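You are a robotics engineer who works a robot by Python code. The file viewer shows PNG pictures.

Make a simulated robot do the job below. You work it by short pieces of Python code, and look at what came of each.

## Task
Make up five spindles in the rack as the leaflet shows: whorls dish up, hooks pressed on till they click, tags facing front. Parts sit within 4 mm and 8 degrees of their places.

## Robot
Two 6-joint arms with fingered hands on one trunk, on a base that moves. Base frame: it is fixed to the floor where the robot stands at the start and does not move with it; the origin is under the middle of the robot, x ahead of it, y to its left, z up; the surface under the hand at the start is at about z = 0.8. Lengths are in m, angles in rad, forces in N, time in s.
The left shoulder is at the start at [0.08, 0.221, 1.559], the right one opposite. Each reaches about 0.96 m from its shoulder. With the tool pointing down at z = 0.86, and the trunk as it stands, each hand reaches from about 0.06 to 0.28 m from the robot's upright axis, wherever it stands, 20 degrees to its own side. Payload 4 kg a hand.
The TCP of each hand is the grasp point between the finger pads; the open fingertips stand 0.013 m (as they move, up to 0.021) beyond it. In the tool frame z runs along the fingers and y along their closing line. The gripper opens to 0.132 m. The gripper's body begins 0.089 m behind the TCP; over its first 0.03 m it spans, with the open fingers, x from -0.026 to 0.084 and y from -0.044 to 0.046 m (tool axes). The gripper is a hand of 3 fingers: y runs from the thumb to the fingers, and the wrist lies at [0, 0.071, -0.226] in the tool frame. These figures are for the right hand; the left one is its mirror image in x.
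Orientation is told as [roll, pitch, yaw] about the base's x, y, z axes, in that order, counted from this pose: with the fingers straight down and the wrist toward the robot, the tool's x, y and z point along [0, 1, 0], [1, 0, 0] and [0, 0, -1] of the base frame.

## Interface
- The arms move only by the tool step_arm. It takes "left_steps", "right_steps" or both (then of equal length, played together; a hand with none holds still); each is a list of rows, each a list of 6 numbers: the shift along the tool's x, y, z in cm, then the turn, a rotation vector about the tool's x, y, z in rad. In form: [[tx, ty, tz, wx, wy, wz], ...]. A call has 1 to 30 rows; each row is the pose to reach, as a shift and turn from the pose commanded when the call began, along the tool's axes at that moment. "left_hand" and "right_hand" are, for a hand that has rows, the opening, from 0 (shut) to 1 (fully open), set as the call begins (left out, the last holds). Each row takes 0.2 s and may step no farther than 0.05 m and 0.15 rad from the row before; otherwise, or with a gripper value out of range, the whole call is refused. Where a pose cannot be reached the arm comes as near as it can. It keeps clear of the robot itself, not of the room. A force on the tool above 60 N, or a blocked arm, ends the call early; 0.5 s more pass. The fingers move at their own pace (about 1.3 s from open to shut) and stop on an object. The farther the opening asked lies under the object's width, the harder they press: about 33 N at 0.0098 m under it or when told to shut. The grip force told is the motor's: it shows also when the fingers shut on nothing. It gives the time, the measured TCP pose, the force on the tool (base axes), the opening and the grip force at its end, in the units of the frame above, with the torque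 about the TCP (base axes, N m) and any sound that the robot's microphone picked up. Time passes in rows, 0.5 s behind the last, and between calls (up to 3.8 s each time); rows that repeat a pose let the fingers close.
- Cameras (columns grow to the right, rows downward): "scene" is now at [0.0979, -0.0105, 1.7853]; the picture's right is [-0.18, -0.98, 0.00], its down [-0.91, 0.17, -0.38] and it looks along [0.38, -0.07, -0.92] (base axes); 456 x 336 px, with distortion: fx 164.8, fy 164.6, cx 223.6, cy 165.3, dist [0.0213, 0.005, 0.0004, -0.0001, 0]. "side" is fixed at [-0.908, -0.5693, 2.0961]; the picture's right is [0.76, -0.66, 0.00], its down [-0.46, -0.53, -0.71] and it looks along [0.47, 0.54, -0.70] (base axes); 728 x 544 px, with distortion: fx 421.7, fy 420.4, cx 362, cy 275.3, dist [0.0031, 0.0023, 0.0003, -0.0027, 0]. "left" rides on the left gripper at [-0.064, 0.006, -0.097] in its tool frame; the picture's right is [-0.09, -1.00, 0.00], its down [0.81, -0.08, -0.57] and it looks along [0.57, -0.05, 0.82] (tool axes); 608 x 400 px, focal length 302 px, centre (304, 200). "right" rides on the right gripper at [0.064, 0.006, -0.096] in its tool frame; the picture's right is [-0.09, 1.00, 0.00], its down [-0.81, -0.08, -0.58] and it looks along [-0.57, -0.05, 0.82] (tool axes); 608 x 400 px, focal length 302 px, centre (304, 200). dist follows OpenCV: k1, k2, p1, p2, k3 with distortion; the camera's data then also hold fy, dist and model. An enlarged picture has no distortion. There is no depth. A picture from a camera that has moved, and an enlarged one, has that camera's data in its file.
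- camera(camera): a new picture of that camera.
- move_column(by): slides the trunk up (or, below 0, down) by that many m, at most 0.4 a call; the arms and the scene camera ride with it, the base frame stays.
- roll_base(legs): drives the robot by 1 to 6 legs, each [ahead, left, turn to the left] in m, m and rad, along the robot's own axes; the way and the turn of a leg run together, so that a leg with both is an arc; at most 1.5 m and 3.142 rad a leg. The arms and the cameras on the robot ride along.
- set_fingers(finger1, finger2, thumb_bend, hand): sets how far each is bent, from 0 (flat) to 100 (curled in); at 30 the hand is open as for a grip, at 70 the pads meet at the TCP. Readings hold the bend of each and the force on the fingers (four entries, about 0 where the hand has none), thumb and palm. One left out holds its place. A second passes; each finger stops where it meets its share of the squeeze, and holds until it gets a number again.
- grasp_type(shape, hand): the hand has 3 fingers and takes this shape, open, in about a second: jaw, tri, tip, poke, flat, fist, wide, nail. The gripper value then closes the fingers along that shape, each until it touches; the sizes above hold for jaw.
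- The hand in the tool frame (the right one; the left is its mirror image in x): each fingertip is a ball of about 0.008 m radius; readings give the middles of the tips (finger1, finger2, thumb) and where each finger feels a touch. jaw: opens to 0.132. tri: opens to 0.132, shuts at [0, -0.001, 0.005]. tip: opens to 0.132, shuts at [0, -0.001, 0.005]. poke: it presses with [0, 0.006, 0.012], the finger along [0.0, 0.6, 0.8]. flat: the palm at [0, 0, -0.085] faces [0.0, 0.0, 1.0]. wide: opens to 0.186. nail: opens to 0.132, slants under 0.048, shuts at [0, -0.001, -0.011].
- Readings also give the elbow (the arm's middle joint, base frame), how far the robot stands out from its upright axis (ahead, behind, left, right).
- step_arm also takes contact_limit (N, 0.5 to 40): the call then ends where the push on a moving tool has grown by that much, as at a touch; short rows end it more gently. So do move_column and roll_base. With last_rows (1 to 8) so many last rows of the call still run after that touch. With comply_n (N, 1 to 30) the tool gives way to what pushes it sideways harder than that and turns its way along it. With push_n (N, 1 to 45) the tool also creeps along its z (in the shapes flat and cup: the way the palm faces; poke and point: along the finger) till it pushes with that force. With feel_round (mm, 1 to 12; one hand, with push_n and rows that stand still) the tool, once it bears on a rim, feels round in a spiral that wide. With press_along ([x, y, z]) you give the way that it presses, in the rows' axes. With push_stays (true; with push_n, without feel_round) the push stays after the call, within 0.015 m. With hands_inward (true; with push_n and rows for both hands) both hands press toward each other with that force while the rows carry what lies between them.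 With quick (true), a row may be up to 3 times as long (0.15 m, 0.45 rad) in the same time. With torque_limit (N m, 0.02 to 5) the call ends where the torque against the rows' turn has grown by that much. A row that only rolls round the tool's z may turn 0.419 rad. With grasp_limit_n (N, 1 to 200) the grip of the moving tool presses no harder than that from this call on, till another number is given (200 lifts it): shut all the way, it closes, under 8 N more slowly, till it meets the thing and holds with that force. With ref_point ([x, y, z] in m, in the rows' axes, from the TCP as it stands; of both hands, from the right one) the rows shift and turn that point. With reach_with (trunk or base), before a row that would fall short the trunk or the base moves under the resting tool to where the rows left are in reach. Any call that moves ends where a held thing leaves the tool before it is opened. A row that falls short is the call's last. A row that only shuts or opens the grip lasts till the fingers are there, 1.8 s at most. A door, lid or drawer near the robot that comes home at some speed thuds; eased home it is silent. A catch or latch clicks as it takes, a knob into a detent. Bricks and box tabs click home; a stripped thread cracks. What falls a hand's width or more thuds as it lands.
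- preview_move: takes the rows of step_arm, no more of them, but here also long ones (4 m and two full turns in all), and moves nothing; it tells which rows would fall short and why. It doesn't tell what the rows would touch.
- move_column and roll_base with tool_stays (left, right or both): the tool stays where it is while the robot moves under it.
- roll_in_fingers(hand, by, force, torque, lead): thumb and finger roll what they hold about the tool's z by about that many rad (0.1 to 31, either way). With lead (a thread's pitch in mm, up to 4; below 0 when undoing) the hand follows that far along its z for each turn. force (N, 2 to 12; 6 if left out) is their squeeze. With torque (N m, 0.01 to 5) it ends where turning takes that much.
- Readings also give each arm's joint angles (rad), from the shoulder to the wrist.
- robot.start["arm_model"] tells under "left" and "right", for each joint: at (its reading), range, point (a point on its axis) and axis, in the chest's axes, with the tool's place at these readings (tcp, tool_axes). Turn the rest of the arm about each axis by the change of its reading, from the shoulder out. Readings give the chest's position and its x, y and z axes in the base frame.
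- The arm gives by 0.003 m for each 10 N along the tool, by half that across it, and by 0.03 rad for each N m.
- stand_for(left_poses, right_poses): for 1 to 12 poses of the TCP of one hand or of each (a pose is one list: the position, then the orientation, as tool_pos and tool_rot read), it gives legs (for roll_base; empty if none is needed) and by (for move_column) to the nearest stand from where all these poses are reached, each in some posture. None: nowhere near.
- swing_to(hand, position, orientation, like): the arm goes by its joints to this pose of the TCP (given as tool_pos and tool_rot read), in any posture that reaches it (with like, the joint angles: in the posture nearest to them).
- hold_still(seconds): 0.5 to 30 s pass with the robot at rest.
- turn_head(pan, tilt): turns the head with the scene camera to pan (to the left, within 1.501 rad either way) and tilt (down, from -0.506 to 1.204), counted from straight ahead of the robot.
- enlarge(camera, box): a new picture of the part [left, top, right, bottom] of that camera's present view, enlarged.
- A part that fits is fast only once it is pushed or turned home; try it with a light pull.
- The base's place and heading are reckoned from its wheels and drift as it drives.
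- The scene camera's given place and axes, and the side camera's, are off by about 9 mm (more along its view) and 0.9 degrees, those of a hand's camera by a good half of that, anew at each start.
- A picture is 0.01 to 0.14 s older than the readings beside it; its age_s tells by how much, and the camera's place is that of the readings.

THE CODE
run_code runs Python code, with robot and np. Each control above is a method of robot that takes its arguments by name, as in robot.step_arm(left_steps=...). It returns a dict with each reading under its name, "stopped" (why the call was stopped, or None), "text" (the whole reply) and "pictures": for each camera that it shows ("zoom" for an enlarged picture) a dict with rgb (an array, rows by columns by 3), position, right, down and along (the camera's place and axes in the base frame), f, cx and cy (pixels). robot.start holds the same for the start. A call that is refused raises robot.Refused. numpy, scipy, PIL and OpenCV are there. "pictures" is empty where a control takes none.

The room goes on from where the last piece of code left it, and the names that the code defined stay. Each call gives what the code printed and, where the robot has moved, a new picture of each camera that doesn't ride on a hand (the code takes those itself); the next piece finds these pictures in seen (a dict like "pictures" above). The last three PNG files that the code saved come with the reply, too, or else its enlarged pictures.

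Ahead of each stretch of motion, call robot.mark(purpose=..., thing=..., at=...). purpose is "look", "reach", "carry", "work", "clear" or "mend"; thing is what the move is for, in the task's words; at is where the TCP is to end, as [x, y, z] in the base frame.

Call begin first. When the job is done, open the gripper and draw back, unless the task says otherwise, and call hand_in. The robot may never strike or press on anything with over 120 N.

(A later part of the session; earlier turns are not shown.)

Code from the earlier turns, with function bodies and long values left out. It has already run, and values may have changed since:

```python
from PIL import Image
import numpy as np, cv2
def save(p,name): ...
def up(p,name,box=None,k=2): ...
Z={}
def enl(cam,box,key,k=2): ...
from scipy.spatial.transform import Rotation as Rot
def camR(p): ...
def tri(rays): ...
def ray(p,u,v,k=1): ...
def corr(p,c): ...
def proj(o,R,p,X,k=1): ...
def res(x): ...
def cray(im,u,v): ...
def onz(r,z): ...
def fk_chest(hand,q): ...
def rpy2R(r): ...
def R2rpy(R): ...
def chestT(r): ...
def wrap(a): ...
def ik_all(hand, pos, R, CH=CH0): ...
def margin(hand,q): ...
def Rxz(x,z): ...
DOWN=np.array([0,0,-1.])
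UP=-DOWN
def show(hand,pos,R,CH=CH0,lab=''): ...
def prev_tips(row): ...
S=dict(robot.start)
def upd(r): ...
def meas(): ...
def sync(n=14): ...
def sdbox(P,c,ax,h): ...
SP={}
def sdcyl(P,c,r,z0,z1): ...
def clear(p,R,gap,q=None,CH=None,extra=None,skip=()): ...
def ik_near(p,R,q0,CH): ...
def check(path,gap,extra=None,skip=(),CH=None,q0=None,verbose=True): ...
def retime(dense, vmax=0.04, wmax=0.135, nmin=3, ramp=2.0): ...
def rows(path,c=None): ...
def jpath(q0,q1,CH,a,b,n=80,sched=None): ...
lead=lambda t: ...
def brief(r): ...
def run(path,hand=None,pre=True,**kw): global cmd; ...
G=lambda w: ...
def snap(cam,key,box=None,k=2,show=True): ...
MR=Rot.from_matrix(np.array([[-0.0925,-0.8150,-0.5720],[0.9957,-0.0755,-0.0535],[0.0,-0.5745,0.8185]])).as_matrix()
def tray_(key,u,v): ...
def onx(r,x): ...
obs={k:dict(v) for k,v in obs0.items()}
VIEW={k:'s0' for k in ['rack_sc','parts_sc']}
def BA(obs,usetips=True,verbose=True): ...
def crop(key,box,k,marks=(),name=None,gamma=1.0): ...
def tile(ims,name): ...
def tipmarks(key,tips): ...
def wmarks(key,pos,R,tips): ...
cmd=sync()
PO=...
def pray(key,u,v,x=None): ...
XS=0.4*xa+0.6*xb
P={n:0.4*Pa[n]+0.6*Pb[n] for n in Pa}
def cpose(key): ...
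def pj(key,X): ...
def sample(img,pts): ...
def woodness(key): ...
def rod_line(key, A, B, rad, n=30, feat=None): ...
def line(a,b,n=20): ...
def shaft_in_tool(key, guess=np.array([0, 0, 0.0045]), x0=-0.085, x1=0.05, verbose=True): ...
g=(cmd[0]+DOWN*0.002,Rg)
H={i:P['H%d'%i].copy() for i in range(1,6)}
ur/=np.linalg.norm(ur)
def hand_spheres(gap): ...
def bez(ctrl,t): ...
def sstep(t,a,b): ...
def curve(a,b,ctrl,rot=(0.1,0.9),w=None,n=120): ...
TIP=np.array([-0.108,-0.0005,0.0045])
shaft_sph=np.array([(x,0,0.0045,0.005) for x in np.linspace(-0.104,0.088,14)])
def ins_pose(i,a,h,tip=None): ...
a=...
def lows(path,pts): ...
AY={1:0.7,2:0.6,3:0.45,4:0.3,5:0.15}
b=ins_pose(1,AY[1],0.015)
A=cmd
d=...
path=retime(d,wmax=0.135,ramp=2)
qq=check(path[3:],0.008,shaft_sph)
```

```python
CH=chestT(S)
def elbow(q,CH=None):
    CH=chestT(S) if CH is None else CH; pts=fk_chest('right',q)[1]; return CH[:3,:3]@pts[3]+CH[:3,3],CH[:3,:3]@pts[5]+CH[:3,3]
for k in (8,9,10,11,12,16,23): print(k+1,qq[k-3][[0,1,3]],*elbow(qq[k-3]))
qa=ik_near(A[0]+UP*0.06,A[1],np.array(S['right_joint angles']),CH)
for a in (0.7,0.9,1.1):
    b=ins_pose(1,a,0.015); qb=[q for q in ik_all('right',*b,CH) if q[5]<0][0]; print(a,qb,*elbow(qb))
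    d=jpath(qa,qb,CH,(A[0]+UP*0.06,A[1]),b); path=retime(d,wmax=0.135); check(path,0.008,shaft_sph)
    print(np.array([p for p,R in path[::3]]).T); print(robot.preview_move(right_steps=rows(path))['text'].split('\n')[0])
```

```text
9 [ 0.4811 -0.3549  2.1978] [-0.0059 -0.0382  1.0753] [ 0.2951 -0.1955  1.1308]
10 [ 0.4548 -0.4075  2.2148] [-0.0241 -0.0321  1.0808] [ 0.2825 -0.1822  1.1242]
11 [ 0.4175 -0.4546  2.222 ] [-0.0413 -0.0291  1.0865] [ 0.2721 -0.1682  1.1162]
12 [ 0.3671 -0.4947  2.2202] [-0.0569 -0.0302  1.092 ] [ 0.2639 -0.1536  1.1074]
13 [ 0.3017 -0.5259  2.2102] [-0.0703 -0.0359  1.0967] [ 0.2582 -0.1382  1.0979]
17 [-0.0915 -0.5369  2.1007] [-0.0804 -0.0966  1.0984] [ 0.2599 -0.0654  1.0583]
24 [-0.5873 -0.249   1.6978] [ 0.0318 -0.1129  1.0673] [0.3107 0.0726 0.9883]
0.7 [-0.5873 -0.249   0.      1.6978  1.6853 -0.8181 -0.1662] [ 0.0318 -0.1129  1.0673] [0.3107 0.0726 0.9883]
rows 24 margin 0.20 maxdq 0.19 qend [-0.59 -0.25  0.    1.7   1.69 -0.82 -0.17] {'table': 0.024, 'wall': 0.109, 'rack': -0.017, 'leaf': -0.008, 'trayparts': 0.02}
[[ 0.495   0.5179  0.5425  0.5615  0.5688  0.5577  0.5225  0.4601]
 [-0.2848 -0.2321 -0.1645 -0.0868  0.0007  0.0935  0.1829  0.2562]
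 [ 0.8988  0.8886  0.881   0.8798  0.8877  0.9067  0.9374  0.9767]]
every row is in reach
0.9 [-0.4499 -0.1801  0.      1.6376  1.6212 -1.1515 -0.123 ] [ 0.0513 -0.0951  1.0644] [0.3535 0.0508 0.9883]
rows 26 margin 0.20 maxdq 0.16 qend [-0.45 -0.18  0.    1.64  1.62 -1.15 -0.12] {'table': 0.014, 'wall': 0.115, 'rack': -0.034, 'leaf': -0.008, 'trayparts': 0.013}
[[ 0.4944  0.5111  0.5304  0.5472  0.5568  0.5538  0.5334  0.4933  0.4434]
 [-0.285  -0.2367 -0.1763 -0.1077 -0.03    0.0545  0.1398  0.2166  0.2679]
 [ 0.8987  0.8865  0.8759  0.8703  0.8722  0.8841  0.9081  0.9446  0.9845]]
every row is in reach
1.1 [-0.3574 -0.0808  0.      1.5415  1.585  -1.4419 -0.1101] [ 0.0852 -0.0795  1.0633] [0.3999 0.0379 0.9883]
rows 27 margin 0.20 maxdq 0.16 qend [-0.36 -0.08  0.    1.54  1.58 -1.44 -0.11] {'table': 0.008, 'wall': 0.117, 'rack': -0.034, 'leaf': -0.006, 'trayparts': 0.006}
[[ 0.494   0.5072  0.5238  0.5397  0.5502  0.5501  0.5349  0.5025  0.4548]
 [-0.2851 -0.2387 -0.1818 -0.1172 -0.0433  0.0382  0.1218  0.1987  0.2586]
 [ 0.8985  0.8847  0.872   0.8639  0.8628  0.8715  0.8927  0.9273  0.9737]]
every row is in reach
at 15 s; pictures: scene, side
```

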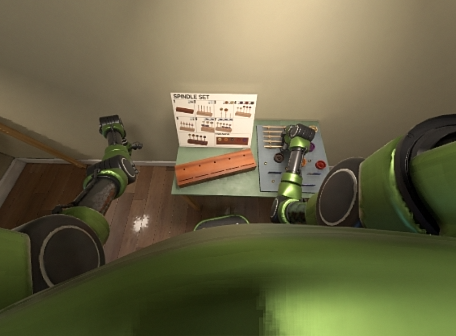

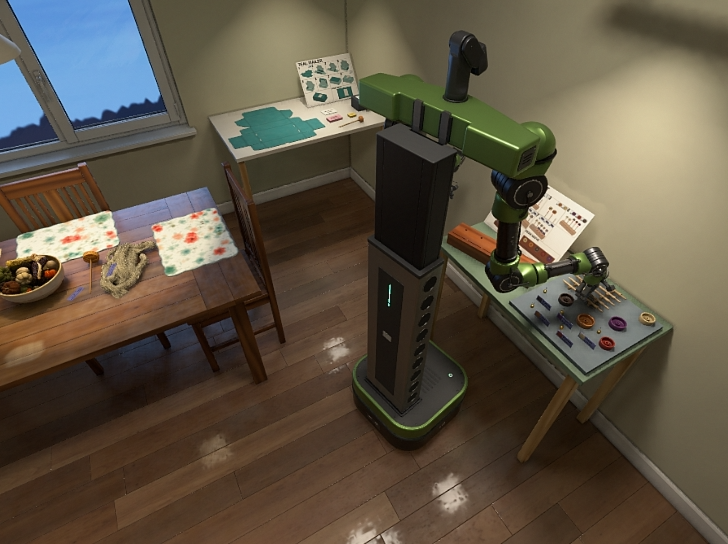

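```python
AY={1:0.8,2:0.7,3:0.55,4:0.4,5:0.25}
def carry_curve(A,b,lift_first=True):
    m1=np.array([max(A[0][0],0.5)+0.045,A[0][1]*0.7+b[0][1]*0.3-0.05,1.03]); m2=np.array([0.545,A[0][1]*0.25+b[0][1]*0.75,1.05])
    return curve(A,b,[A[0]+UP*0.07,A[0]+UP*0.13,m1,m2,b[0]+UP*0.04],rot=(0.08,0.92))
b=ins_pose(1,AY[1],0.015)
path=retime(carry_curve(A,b),wmax=0.135,ramp=2); qq=check(path[3:],0.008,shaft_sph)
print(np.array([elbow(q)[0] for q in qq[::2]]).T)
print(np.round(lows(path,[TIP,(0.089,0,0.0045)]),3))
print(robot.preview_move(right_steps=rows(path))['text'].split('\n')[0])
```

```text
rows 22 margin 0.41 maxdq 0.26 qend [-0.51 -0.22  0.    1.67  1.65 -0.99 -0.14] {'table': 0.079, 'wall': 0.165, 'rack': 0.017, 'leaf': 0.089, 'trayparts': 0.056}
[[ 0.0938  0.0627  0.0319  0.0036 -0.0196 -0.0343 -0.0376 -0.028  -0.0074  0.0195  0.0379]
 [-0.0908 -0.0738 -0.0593 -0.0504 -0.05   -0.0591 -0.075  -0.0921 -0.1038 -0.1062 -0.1042]
 [ 1.0637  1.0636  1.0667  1.072   1.0775  1.081   1.0814  1.0785  1.0736  1.0685  1.066 ]]
[0.844 0.868 0.89  0.905 0.916 0.924 0.93  0.935 0.938 0.94  0.941 0.941 0.94  0.939 0.937 0.935 0.932 0.929 0.926 0.922 0.917 0.91  0.9   0.888 0.88 ]
every row is in reach
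at 15 s; pictures: scene, side
```

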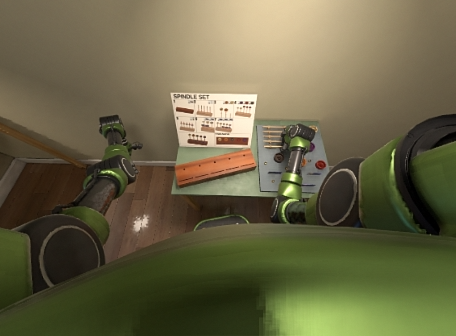

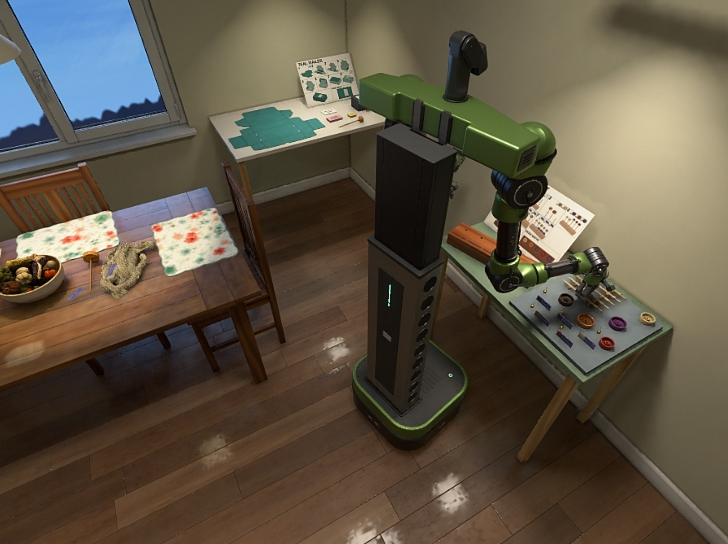

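```python
def carry_curve(A,b):
    m1=np.array([0.59,A[0][1]*0.7+b[0][1]*0.3-0.05,1.03]); m2=np.array([0.585,A[0][1]*0.25+b[0][1]*0.75,1.05])
    return curve(A,b,[A[0]+UP*0.07,A[0]+UP*0.13,m1,m2,b[0]+UP*0.04],rot=(0.08,0.92))
path=retime(carry_curve(A,b),wmax=0.135,ramp=2); qq=check(path[3:],0.008,shaft_sph)
robot.mark(purpose='carry',thing='first shaft',at=list(map(float,b[0]+DOWN*0.055)))
r=run(path)
snap('right','i1',k=2); f,X,cc=shaft_in_tool('i1',x0=-0.085,x1=0.04)
```

```text
rows 22 margin 0.40 maxdq 0.25 qend [-0.51 -0.22  0.    1.67  1.65 -0.99 -0.14] {'table': 0.079, 'wall': 0.148, 'rack': 0.017, 'leaf': 0.075, 'trayparts': 0.056}
t=20.1 stopped: None pos [0.437  0.2728 0.9882] d(mm) [-1.   1.1 -0.1] dR [ 0.003  0.003 -0.004] F [0.4, -0.4, 0.5] T [0.03, -0.02, 0.01] gap 0.0053 grip 15.1
    ["right joints allow a turn about the tool's z of: [1.222, -4.363]"]
n 33 y(x) slope 0.0024 y0 -1.11 mm radius 3.683
at 20 s; pictures: scene, side, i1.png
```

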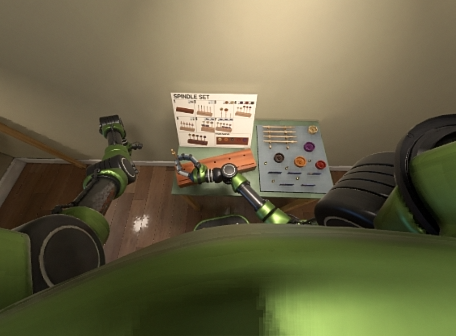

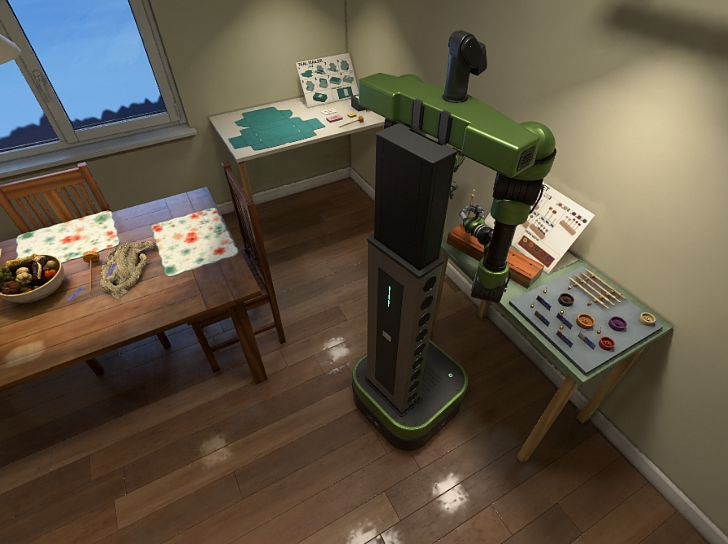

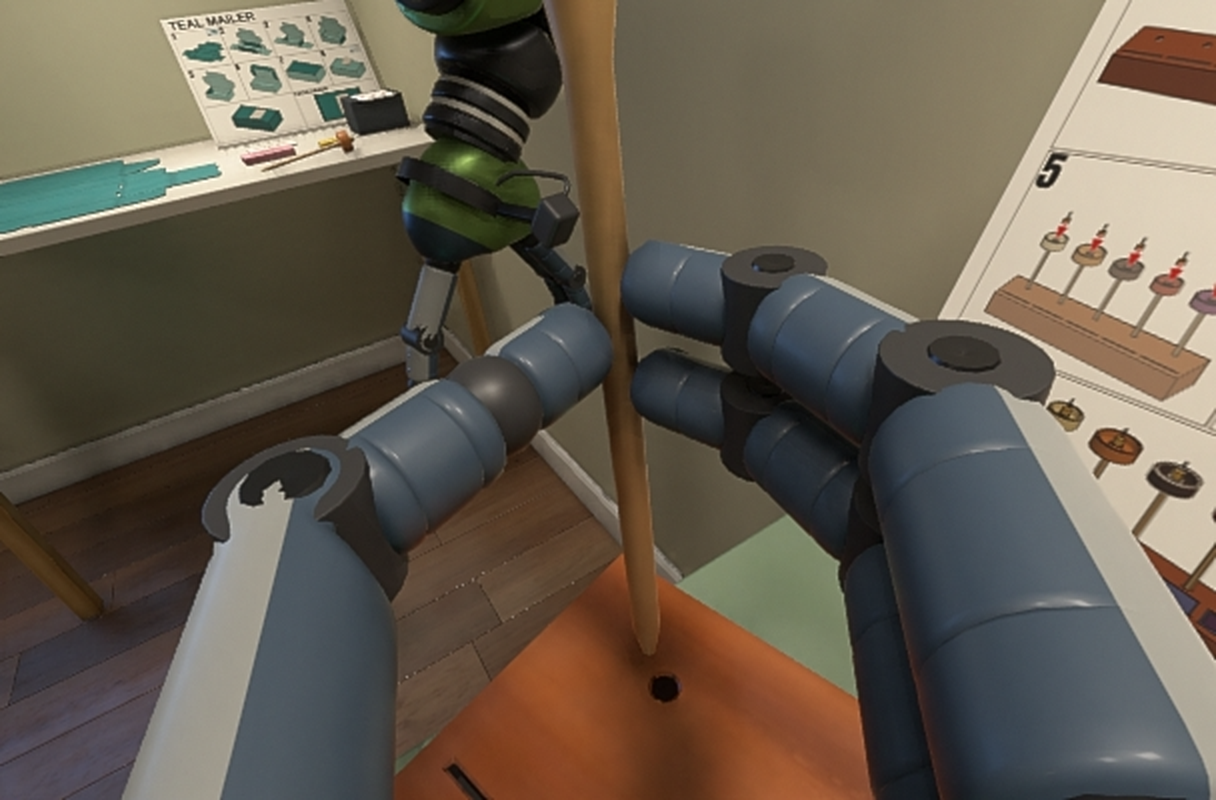

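```python
snap('right','i1z',[205,262,415,400],k=2)
snap('side','i1s',[440,195,520,255],k=2)
snap('scene','i1c',[165,140,241,196],k=3)
```

```text
at 20 s; pictures: i1z.png, i1s.png, i1c.png
```

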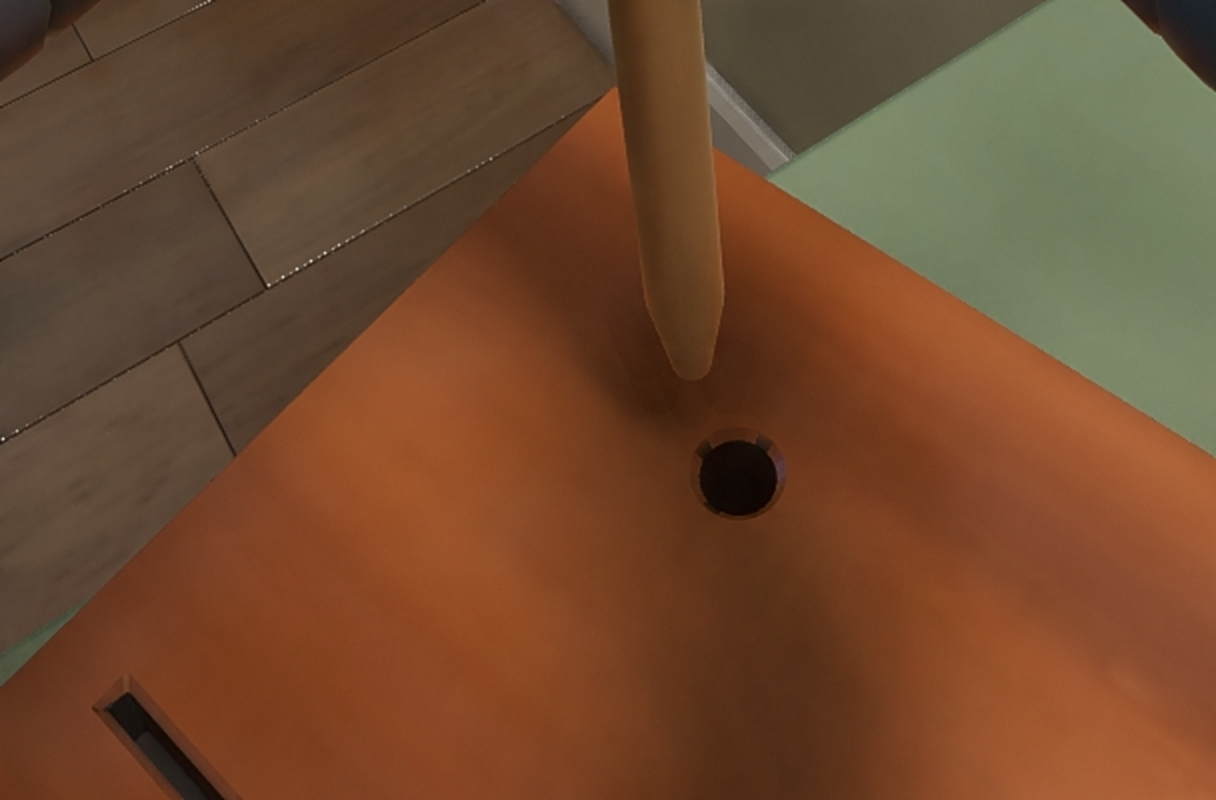

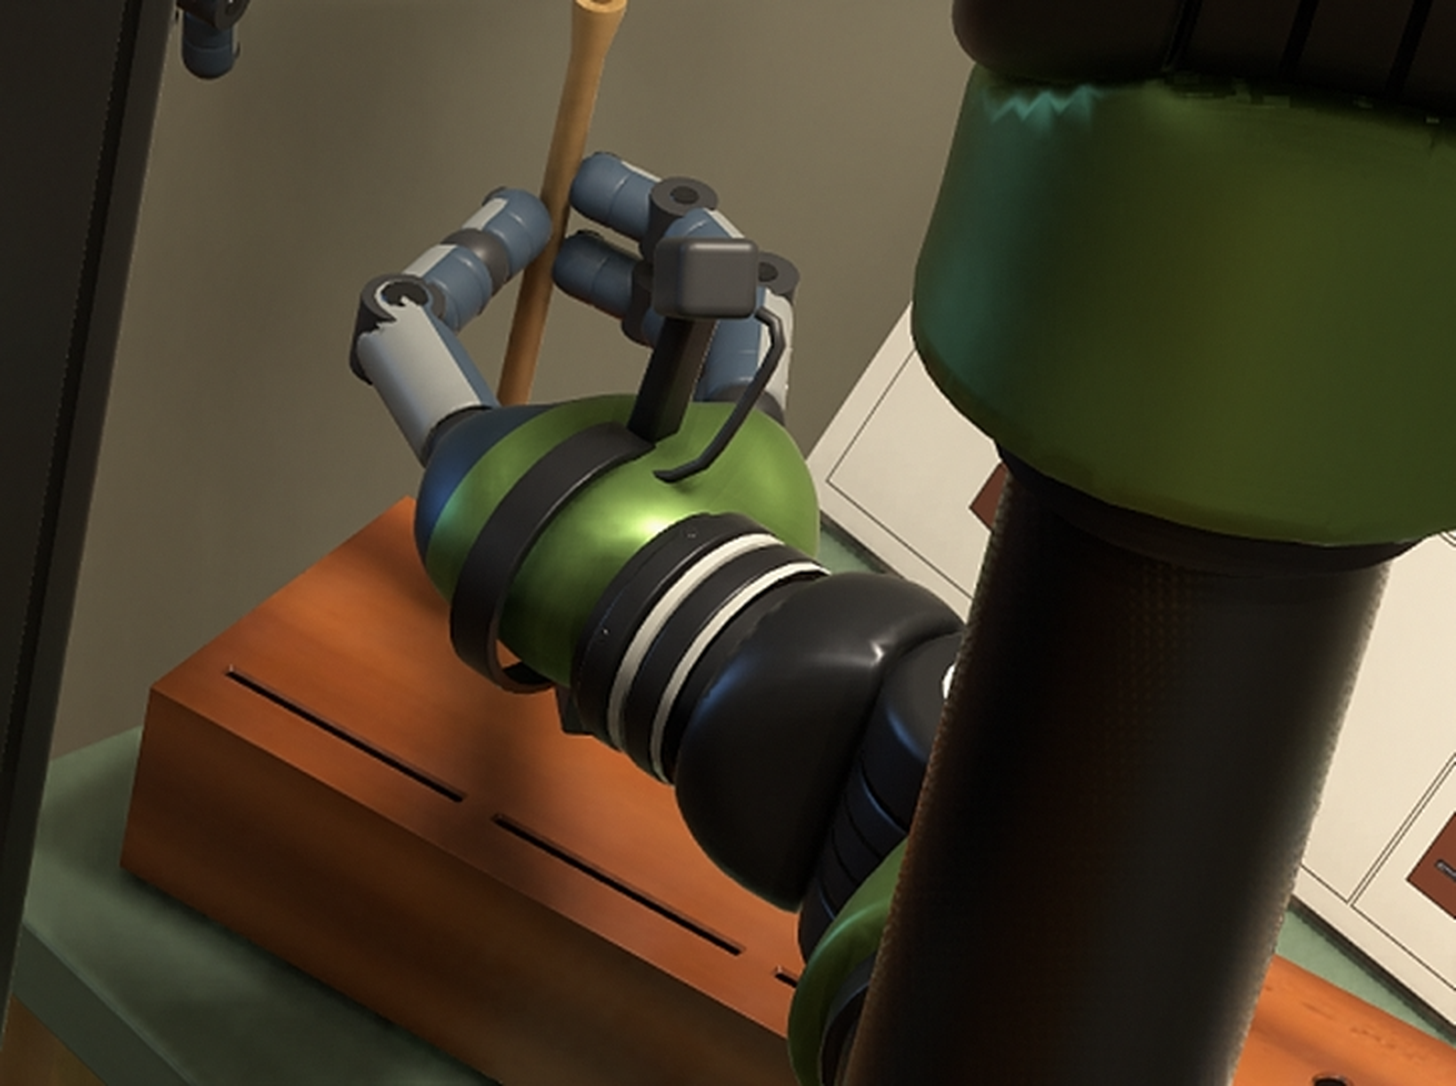

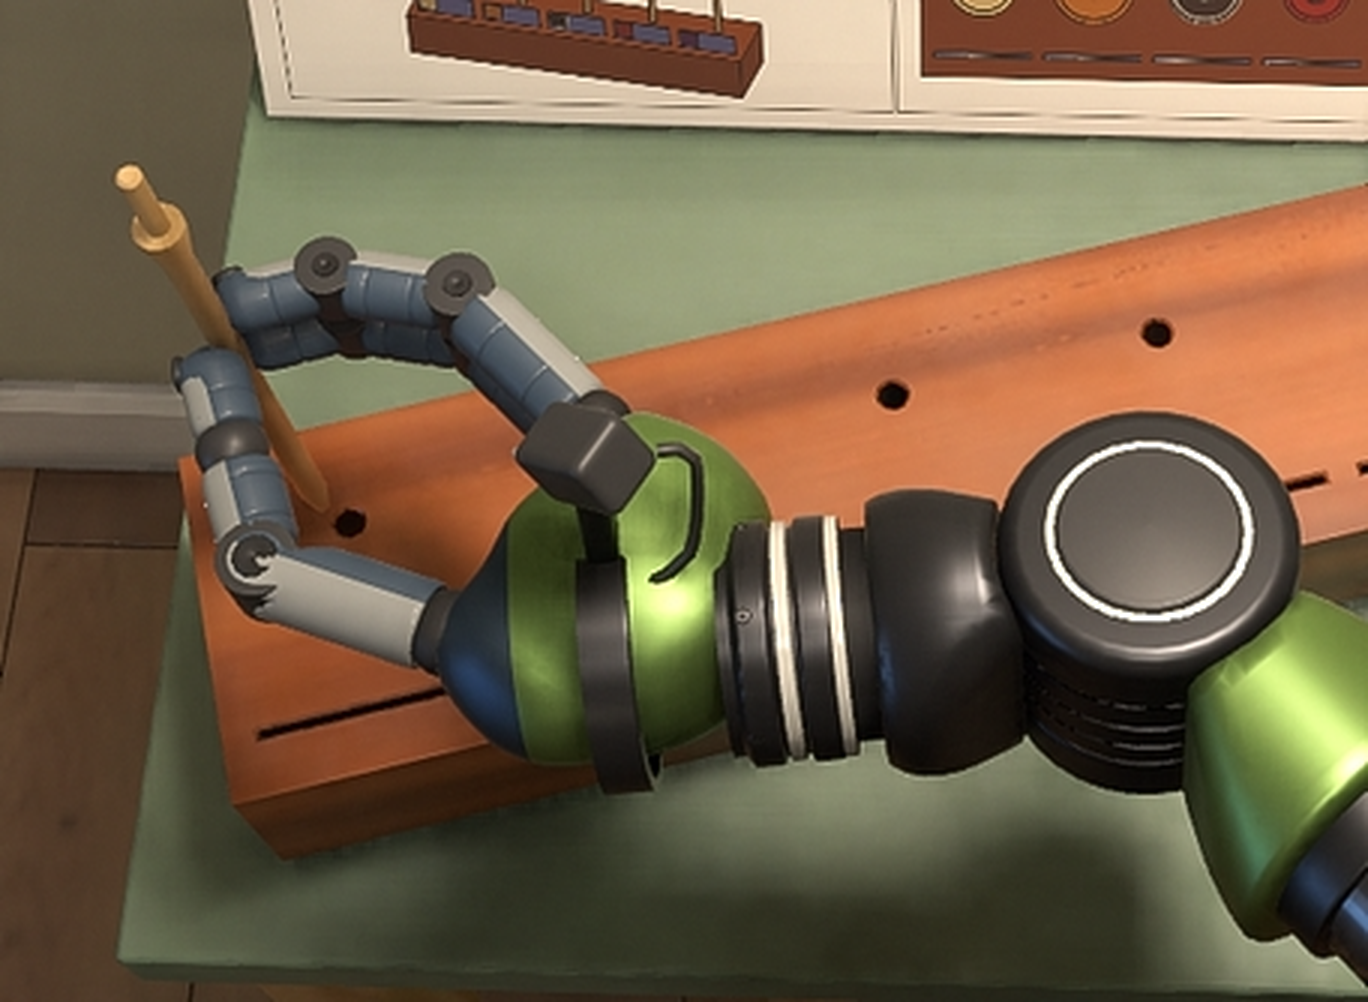

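```python
obs['i1z']=dict(H1=(738,475),S1a=(120,700),tipA=(693,368))
obs['i1c']=dict(H1=(349,523),H3=(893,395),H4=(1157,333),S1a=(258,736),cFL=(233,805),tipA=(322,506))
obs['g1b']=dict(T1=(803,381),T2=(494,398),T3=(192,415))
VIEW.update(i1z='h3',i1c='s3',g1b='h2b')
def use(ut=True):
    global XS,P,PO
    XS,P,PO=BA(obs,ut); print('cam off',MR@XS[12:15])
for ut in (True,False):
    use(ut); print({n:P[n] for n in ['T1','T5','H1','H5','tipA']}); print('tip-hole',P['tipA']-P['H1']); pm,Rm=meas(); print('tip in tool',Rm.T@(P['tipA']-pm), cmd[1].T@(P['tipA']-cmd[0]))
```

```text
cost 74.82337300586552
[[ 0.0011  0.0042 -0.0017  0.0078 -0.0014  0.0014]
 [-0.0015  0.0076  0.0079 -0.0032 -0.0062  0.002 ]
 [-0.002   0.0053  0.0015 -0.0032 -0.007   0.008 ]]
['h0', 'h1', 'h2', 'h2b', 'h3', 's0', 's1', 's2', 's3']
[[-0.0002 -0.0003  0.0003  0.0047 -0.0015  0.0007]
 [ 0.0002  0.     -0.0008  0.0005 -0.0004  0.    ]
 [-0.0001  0.     -0.0002 -0.0005  0.     -0.0005]
 [ 0.0002 -0.0001 -0.0001 -0.0003 -0.0005 -0.0001]
 [-0.0001  0.0002  0.0011  0.0013  0.0001 -0.0004]
 [-0.0001  0.      0.0001  0.0004 -0.0004 -0.0008]
 [ 0.      0.     -0.      0.0001 -0.0006  0.0001]
 [ 0.0001 -0.0001 -0.0001 -0.0003  0.0003  0.0003]
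 [-0.      0.     -0.     -0.0001  0.0003  0.0003]]
drift [ 0.0005  0.001  -0.0009]
[('gMapA', 'parts_sc', array([3.1, 0.4])), ('tip', 'v1z', array([11.3,  3.4])), ('tip', 'v1z', array([12. ,  7.8])), ('tip', 'v1z', array([-15.4,  18.8]))]
sd hand [0.0005 0.0005 0.0013 0.0018 0.0021 0.0019]
cam off [-0.005  -0.0024 -0.0018]
{'T1': array([ 0.5143, -0.1836,  0.8347]), 'T5': array([ 0.6472, -0.2119,  0.8347]), 'H1': array([0.4415, 0.2744, 0.8626]), 'H5': array([ 0.4648, -0.0531,  0.8625]), 'tipA': array([0.4399, 0.2781, 0.8809])}
tip-hole [-0.0015  0.0037  0.0183]
tip in tool [-0.1073 -0.0012  0.0058] [-0.1074 -0.0031  0.0059]
cost 61.99585564724893
[[ 0.0005  0.0034 -0.0045  0.0065 -0.0021  0.0028]
 [-0.0047  0.0083  0.0011 -0.0029 -0.0067  0.0032]
 [-0.0026  0.0031  0.0025 -0.0044 -0.0072  0.009 ]]
['h0', 'h1', 'h2', 'h2b', 'h3', 's0', 's1', 's2', 's3']
[[ 0.0013 -0.001   0.0008  0.0057 -0.0014  0.0007]
 [ 0.0001  0.0001 -0.0003  0.0008 -0.0003  0.0001]
 [-0.      0.0002  0.      0.     -0.0001 -0.0009]
 [ 0.0002  0.     -0.0001 -0.0002 -0.0005 -0.    ]
 [-0.0002 -0.0002  0.0003  0.0002  0.0006 -0.0005]
 [-0.0001 -0.      0.0002  0.0002 -0.0003 -0.0004]
 [ 0.      0.      0.     -0.0001 -0.0005  0.0002]
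 [ 0.0001 -0.     -0.0001 -0.0001  0.0002  0.0001]
 [-0.      0.     -0.      0.0001  0.0002  0.    ]]
drift [ 0.0002  0.0016 -0.0003]
[('tip', 'v1z', array([20.9, 24. ])), ('tip', 'v1z', array([20.6, 27.7])), ('tip', 'v1z', array([-9.4, 39.8]))]
sd hand [0.0009 0.0007 0.0014 0.0018 0.0022 0.0022]
cam off [-0.0037 -0.003   0.0003]
{'T1': array([ 0.515 , -0.1838,  0.8321]), 'T5': array([ 0.6485, -0.2124,  0.8321]), 'H1': array([0.4429, 0.2767, 0.8605]), 'H5': array([ 0.4655, -0.0526,  0.8603]), 'tipA': array([0.4414, 0.2805, 0.8791])}
tip-hole [-0.0015  0.0037  0.0186]
tip in tool [-0.1091 -0.0018  0.0085] [-0.1092 -0.0037  0.0086]
at 20 s; pictures: none, as the robot has not moved
```

```python
xa,Pa,_=BA(obs,False,False); xb,Pb,_=BA(obs,True,False); XS=0.5*xa+0.5*xb; P={n:0.5*Pa[n]+0.5*Pb[n] for n in Pa}
H={i:P['H%d'%i].copy() for i in range(1,6)}; ZR=H[1][2]
dl=np.array([0.0015,-0.0037,0]); A=cmd
path=[(A[0]+dl*min(1,(k+1)/2)+DOWN*0.005*(k+1),A[1]) for k in range(16)]
r=run(path,contact_limit=5)
print(r['right_tool_pos'][2]-0.108-ZR)
snap('right','i1d',k=2)
```

```text
t=23.8 stopped: stopped in row 16 (right hand): the force on the tool changed by as much as was asked; the commanded pose now lies on the row's line, as far along as the tool got pos [0.4362 0.2659 0.9179] d(mm) [-3.5 -2.5 -1.6] dR [-0.     0.008 -0.003] F [-5.7, -6.5, -2.1] T [-0.05, -0.01, 0.01] gap 0.0033 grip 6.1
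    ["right joints allow a turn about the tool's z of: [1.222, -4.363]", "stopped in row 16 (right hand): the force on the tool changed by as much as was asked; the commanded pose now lies on the row's line, as far along as the tool got"]
-0.05168263278917129
at 24 s; pictures: scene, side, i1d.png
```

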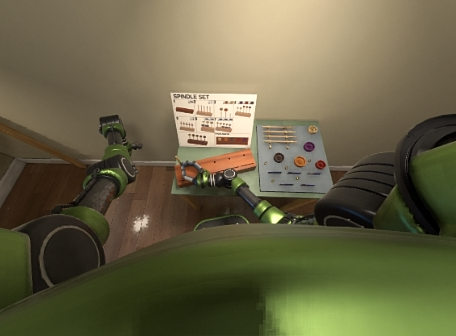

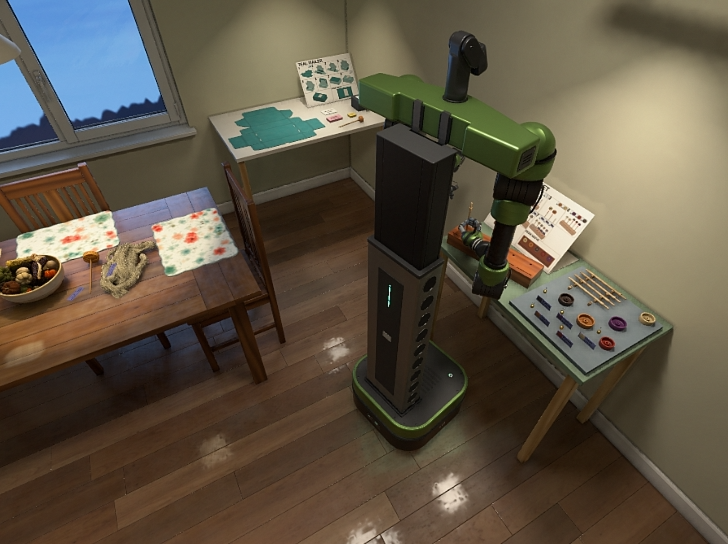

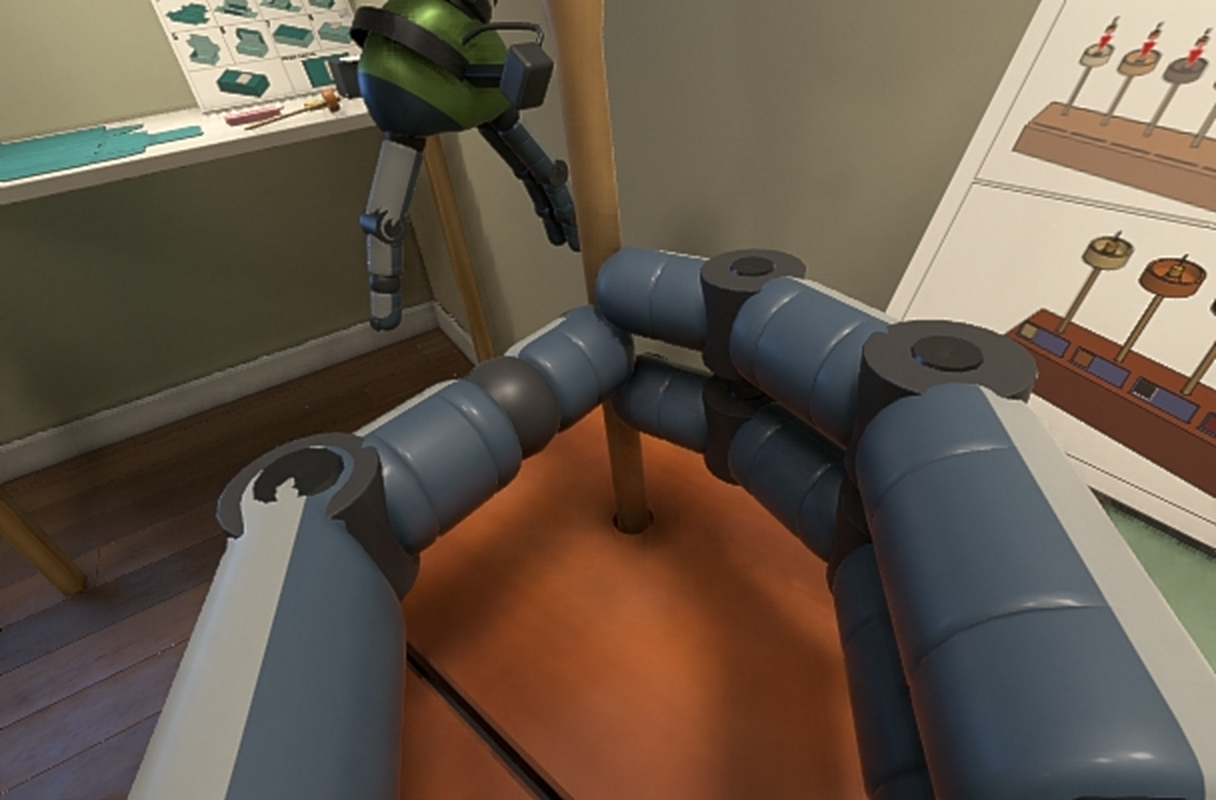

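```python
SP[1]=(1.012,0)
ush=sum(P['E%d'%i]-P['T%d'%i] for i in range(1,6)); ush[2]=0; ush/=np.linalg.norm(ush); nw=np.array([-ush[1],ush[0],0]); Rg=Rxz(ush,DOWN)
print(ush,g[0],(g[0]-P['T1'])@nw,(g[0]-P['T1'])@ush)
def grasp_pose(i): 
    p=g[0]+nw*0.0341*(i-1); p[2]=0.8363; return (p,Rg)
def return_curve(A,b):
    back=-A[1][:,2]
    m1=np.array([0.57,A[0][1]*0.55+b[0][1]*0.45-0.03,1.03]); m2=np.array([0.60,A[0][1]*0.2+b[0][1]*0.8-0.03,1.03])
    return curve(A,b,[A[0]+back*0.07,A[0]+back*0.09+UP*0.03,m1,m2,b[0]+UP*0.14,b[0]+UP*0.09,b[0]+UP*0.04],rot=(0.1,0.8))
A=cmd; b=grasp_pose(2)
path=[A,A]+retime(return_curve(A,b),wmax=0.138,ramp=1.6); qq=check(path[4:-3],0.017)
print(len(path),[round(clear(p,R,0.017)['sp1'],3) for p,R in path[:10]]); print([np.round(p-b[0],4) for p,R in path[-5:]])
print(robot.preview_move(right_steps=rows(path[:30]))['text'].split('\n')[0])
```

```text
[-0.2083 -0.9781  0.    ] [ 0.4929 -0.2892  0.8398] 0.0007167642430762339 0.10769511529220503
rows 20 margin 0.15 maxdq 0.23 qend [ 0.46  0.13  0.    1.74  0.19 -1.18  2.86] {'table': 0.069, 'wall': 0.12, 'rack': 0.049, 'leaf': 0.071, 'trayparts': 0.055, 'sp1': 0.049}
27 [-0.003, -0.003, 0.002, 0.024, 0.049, 0.076, 0.103, 0.133, 0.16, 0.188]
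[array([0.0079, 0.0198, 0.0953]), array([0.0044, 0.0089, 0.0761]), array([0.0006, 0.0009, 0.0398]), array([0.    , 0.    , 0.0109]), array([0., 0., 0.])]
every row is in reach
at 24 s; pictures: scene, side
```

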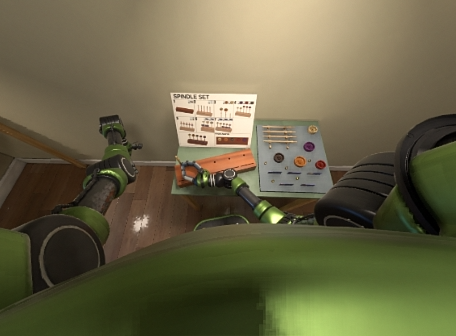

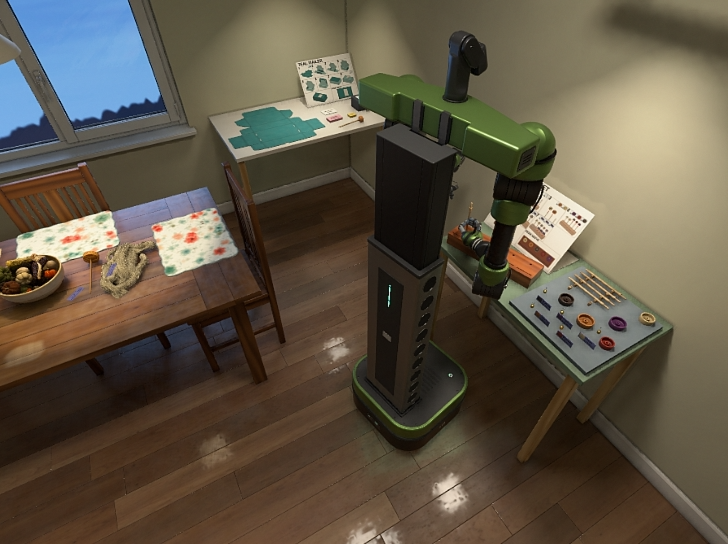

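```python
def release_shaft(i):
    A=cmd; back=-A[1][:,2]; e=A[0]+back*0.035
    robot.mark(purpose='clear',thing='shaft %d'%i,at=list(map(float,e)))
    return run([A,(A[0]+back*0.002,A[1]),(A[0]+back*0.012,A[1]),(A[0]+back*0.026,A[1]),(e,A[1])],hand=G(0.0175))
def return_curve(A,b):
    back=-A[1][:,2]
    m1=np.array([0.56,A[0][1]*0.55+b[0][1]*0.45-0.04,1.03]); m2=np.array([0.60,A[0][1]*0.2+b[0][1]*0.8-0.03,1.03])
    return curve(A,b,[A[0]+back*0.04+UP*0.03,m1,m2,b[0]+UP*0.12,b[0]+UP*0.05],rot=(0.03,0.85))
def goto_shaft(i):
    b=grasp_pose(i); b=(b[0]+UP*0.025,b[1]); path=retime(return_curve(cmd,b),wmax=0.138,ramp=2); check(path[:-3],0.0175)
    robot.mark(purpose='reach',thing='shaft %d'%i,at=list(map(float,grasp_pose(i)[0])))
    return run(path)
release_shaft(1); snap('right','rel1',k=2,show=False)
goto_shaft(2)
snap('right','p2',k=2)
for j in (0,1,2):
    f,X,cc=shaft_in_tool('p2',np.array([0,-0.0341*j,0.0295]),x0=0.0,x1=0.05); print(j,np.polyval(f,0.025))
snap('scene','s1c',[165,135,241,191],k=3)
snap('side','s1s',[440,195,520,255],k=2)
```

```text
t=27.1 stopped: None pos [0.4151 0.2439 0.9193] d(mm) [-0.3  0.6 -0.2] dR [-0.006  0.003 -0.003] F [-0.7, 0.1, 0.1] T [-0.01, -0.01, 0.03] gap 0.0183 grip 0.1
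    ["right joints allow a turn about the tool's z of: [1.222, -4.363]"]
rows 22 margin 0.19 maxdq 0.21 qend [ 0.47  0.12  0.    1.77  0.22 -1.17  2.81] {'table': 0.057, 'wall': 0.12, 'rack': 0.032, 'leaf': 0.071, 'trayparts': 0.065, 'sp1': 0.029}
t=32.6 stopped: None pos [ 0.5268 -0.297   0.8621] d(mm) [ 0.5 -0.7  0.8] dR [0.005 0.002 0.002] F [0.1, 0.0, -0.7] T [0.03, 0.01, 0.04] gap 0.0184 grip 0.0
    ["right joints allow a turn about the tool's z of: [0.0, -1.745]"]
n 34 y(x) slope 0.0004 y0 -0.37 mm radius 4.620
0 -0.0003596990980065624
n 32 y(x) slope -0.0040 y0 -34.14 mm radius 4.226
1 -0.03423785995593366
n 25 y(x) slope 0.0020 y0 -68.33 mm radius 4.600
2 -0.06827874247970041
at 33 s; pictures: scene, side, p2.png, s1c.png, s1s.png
```

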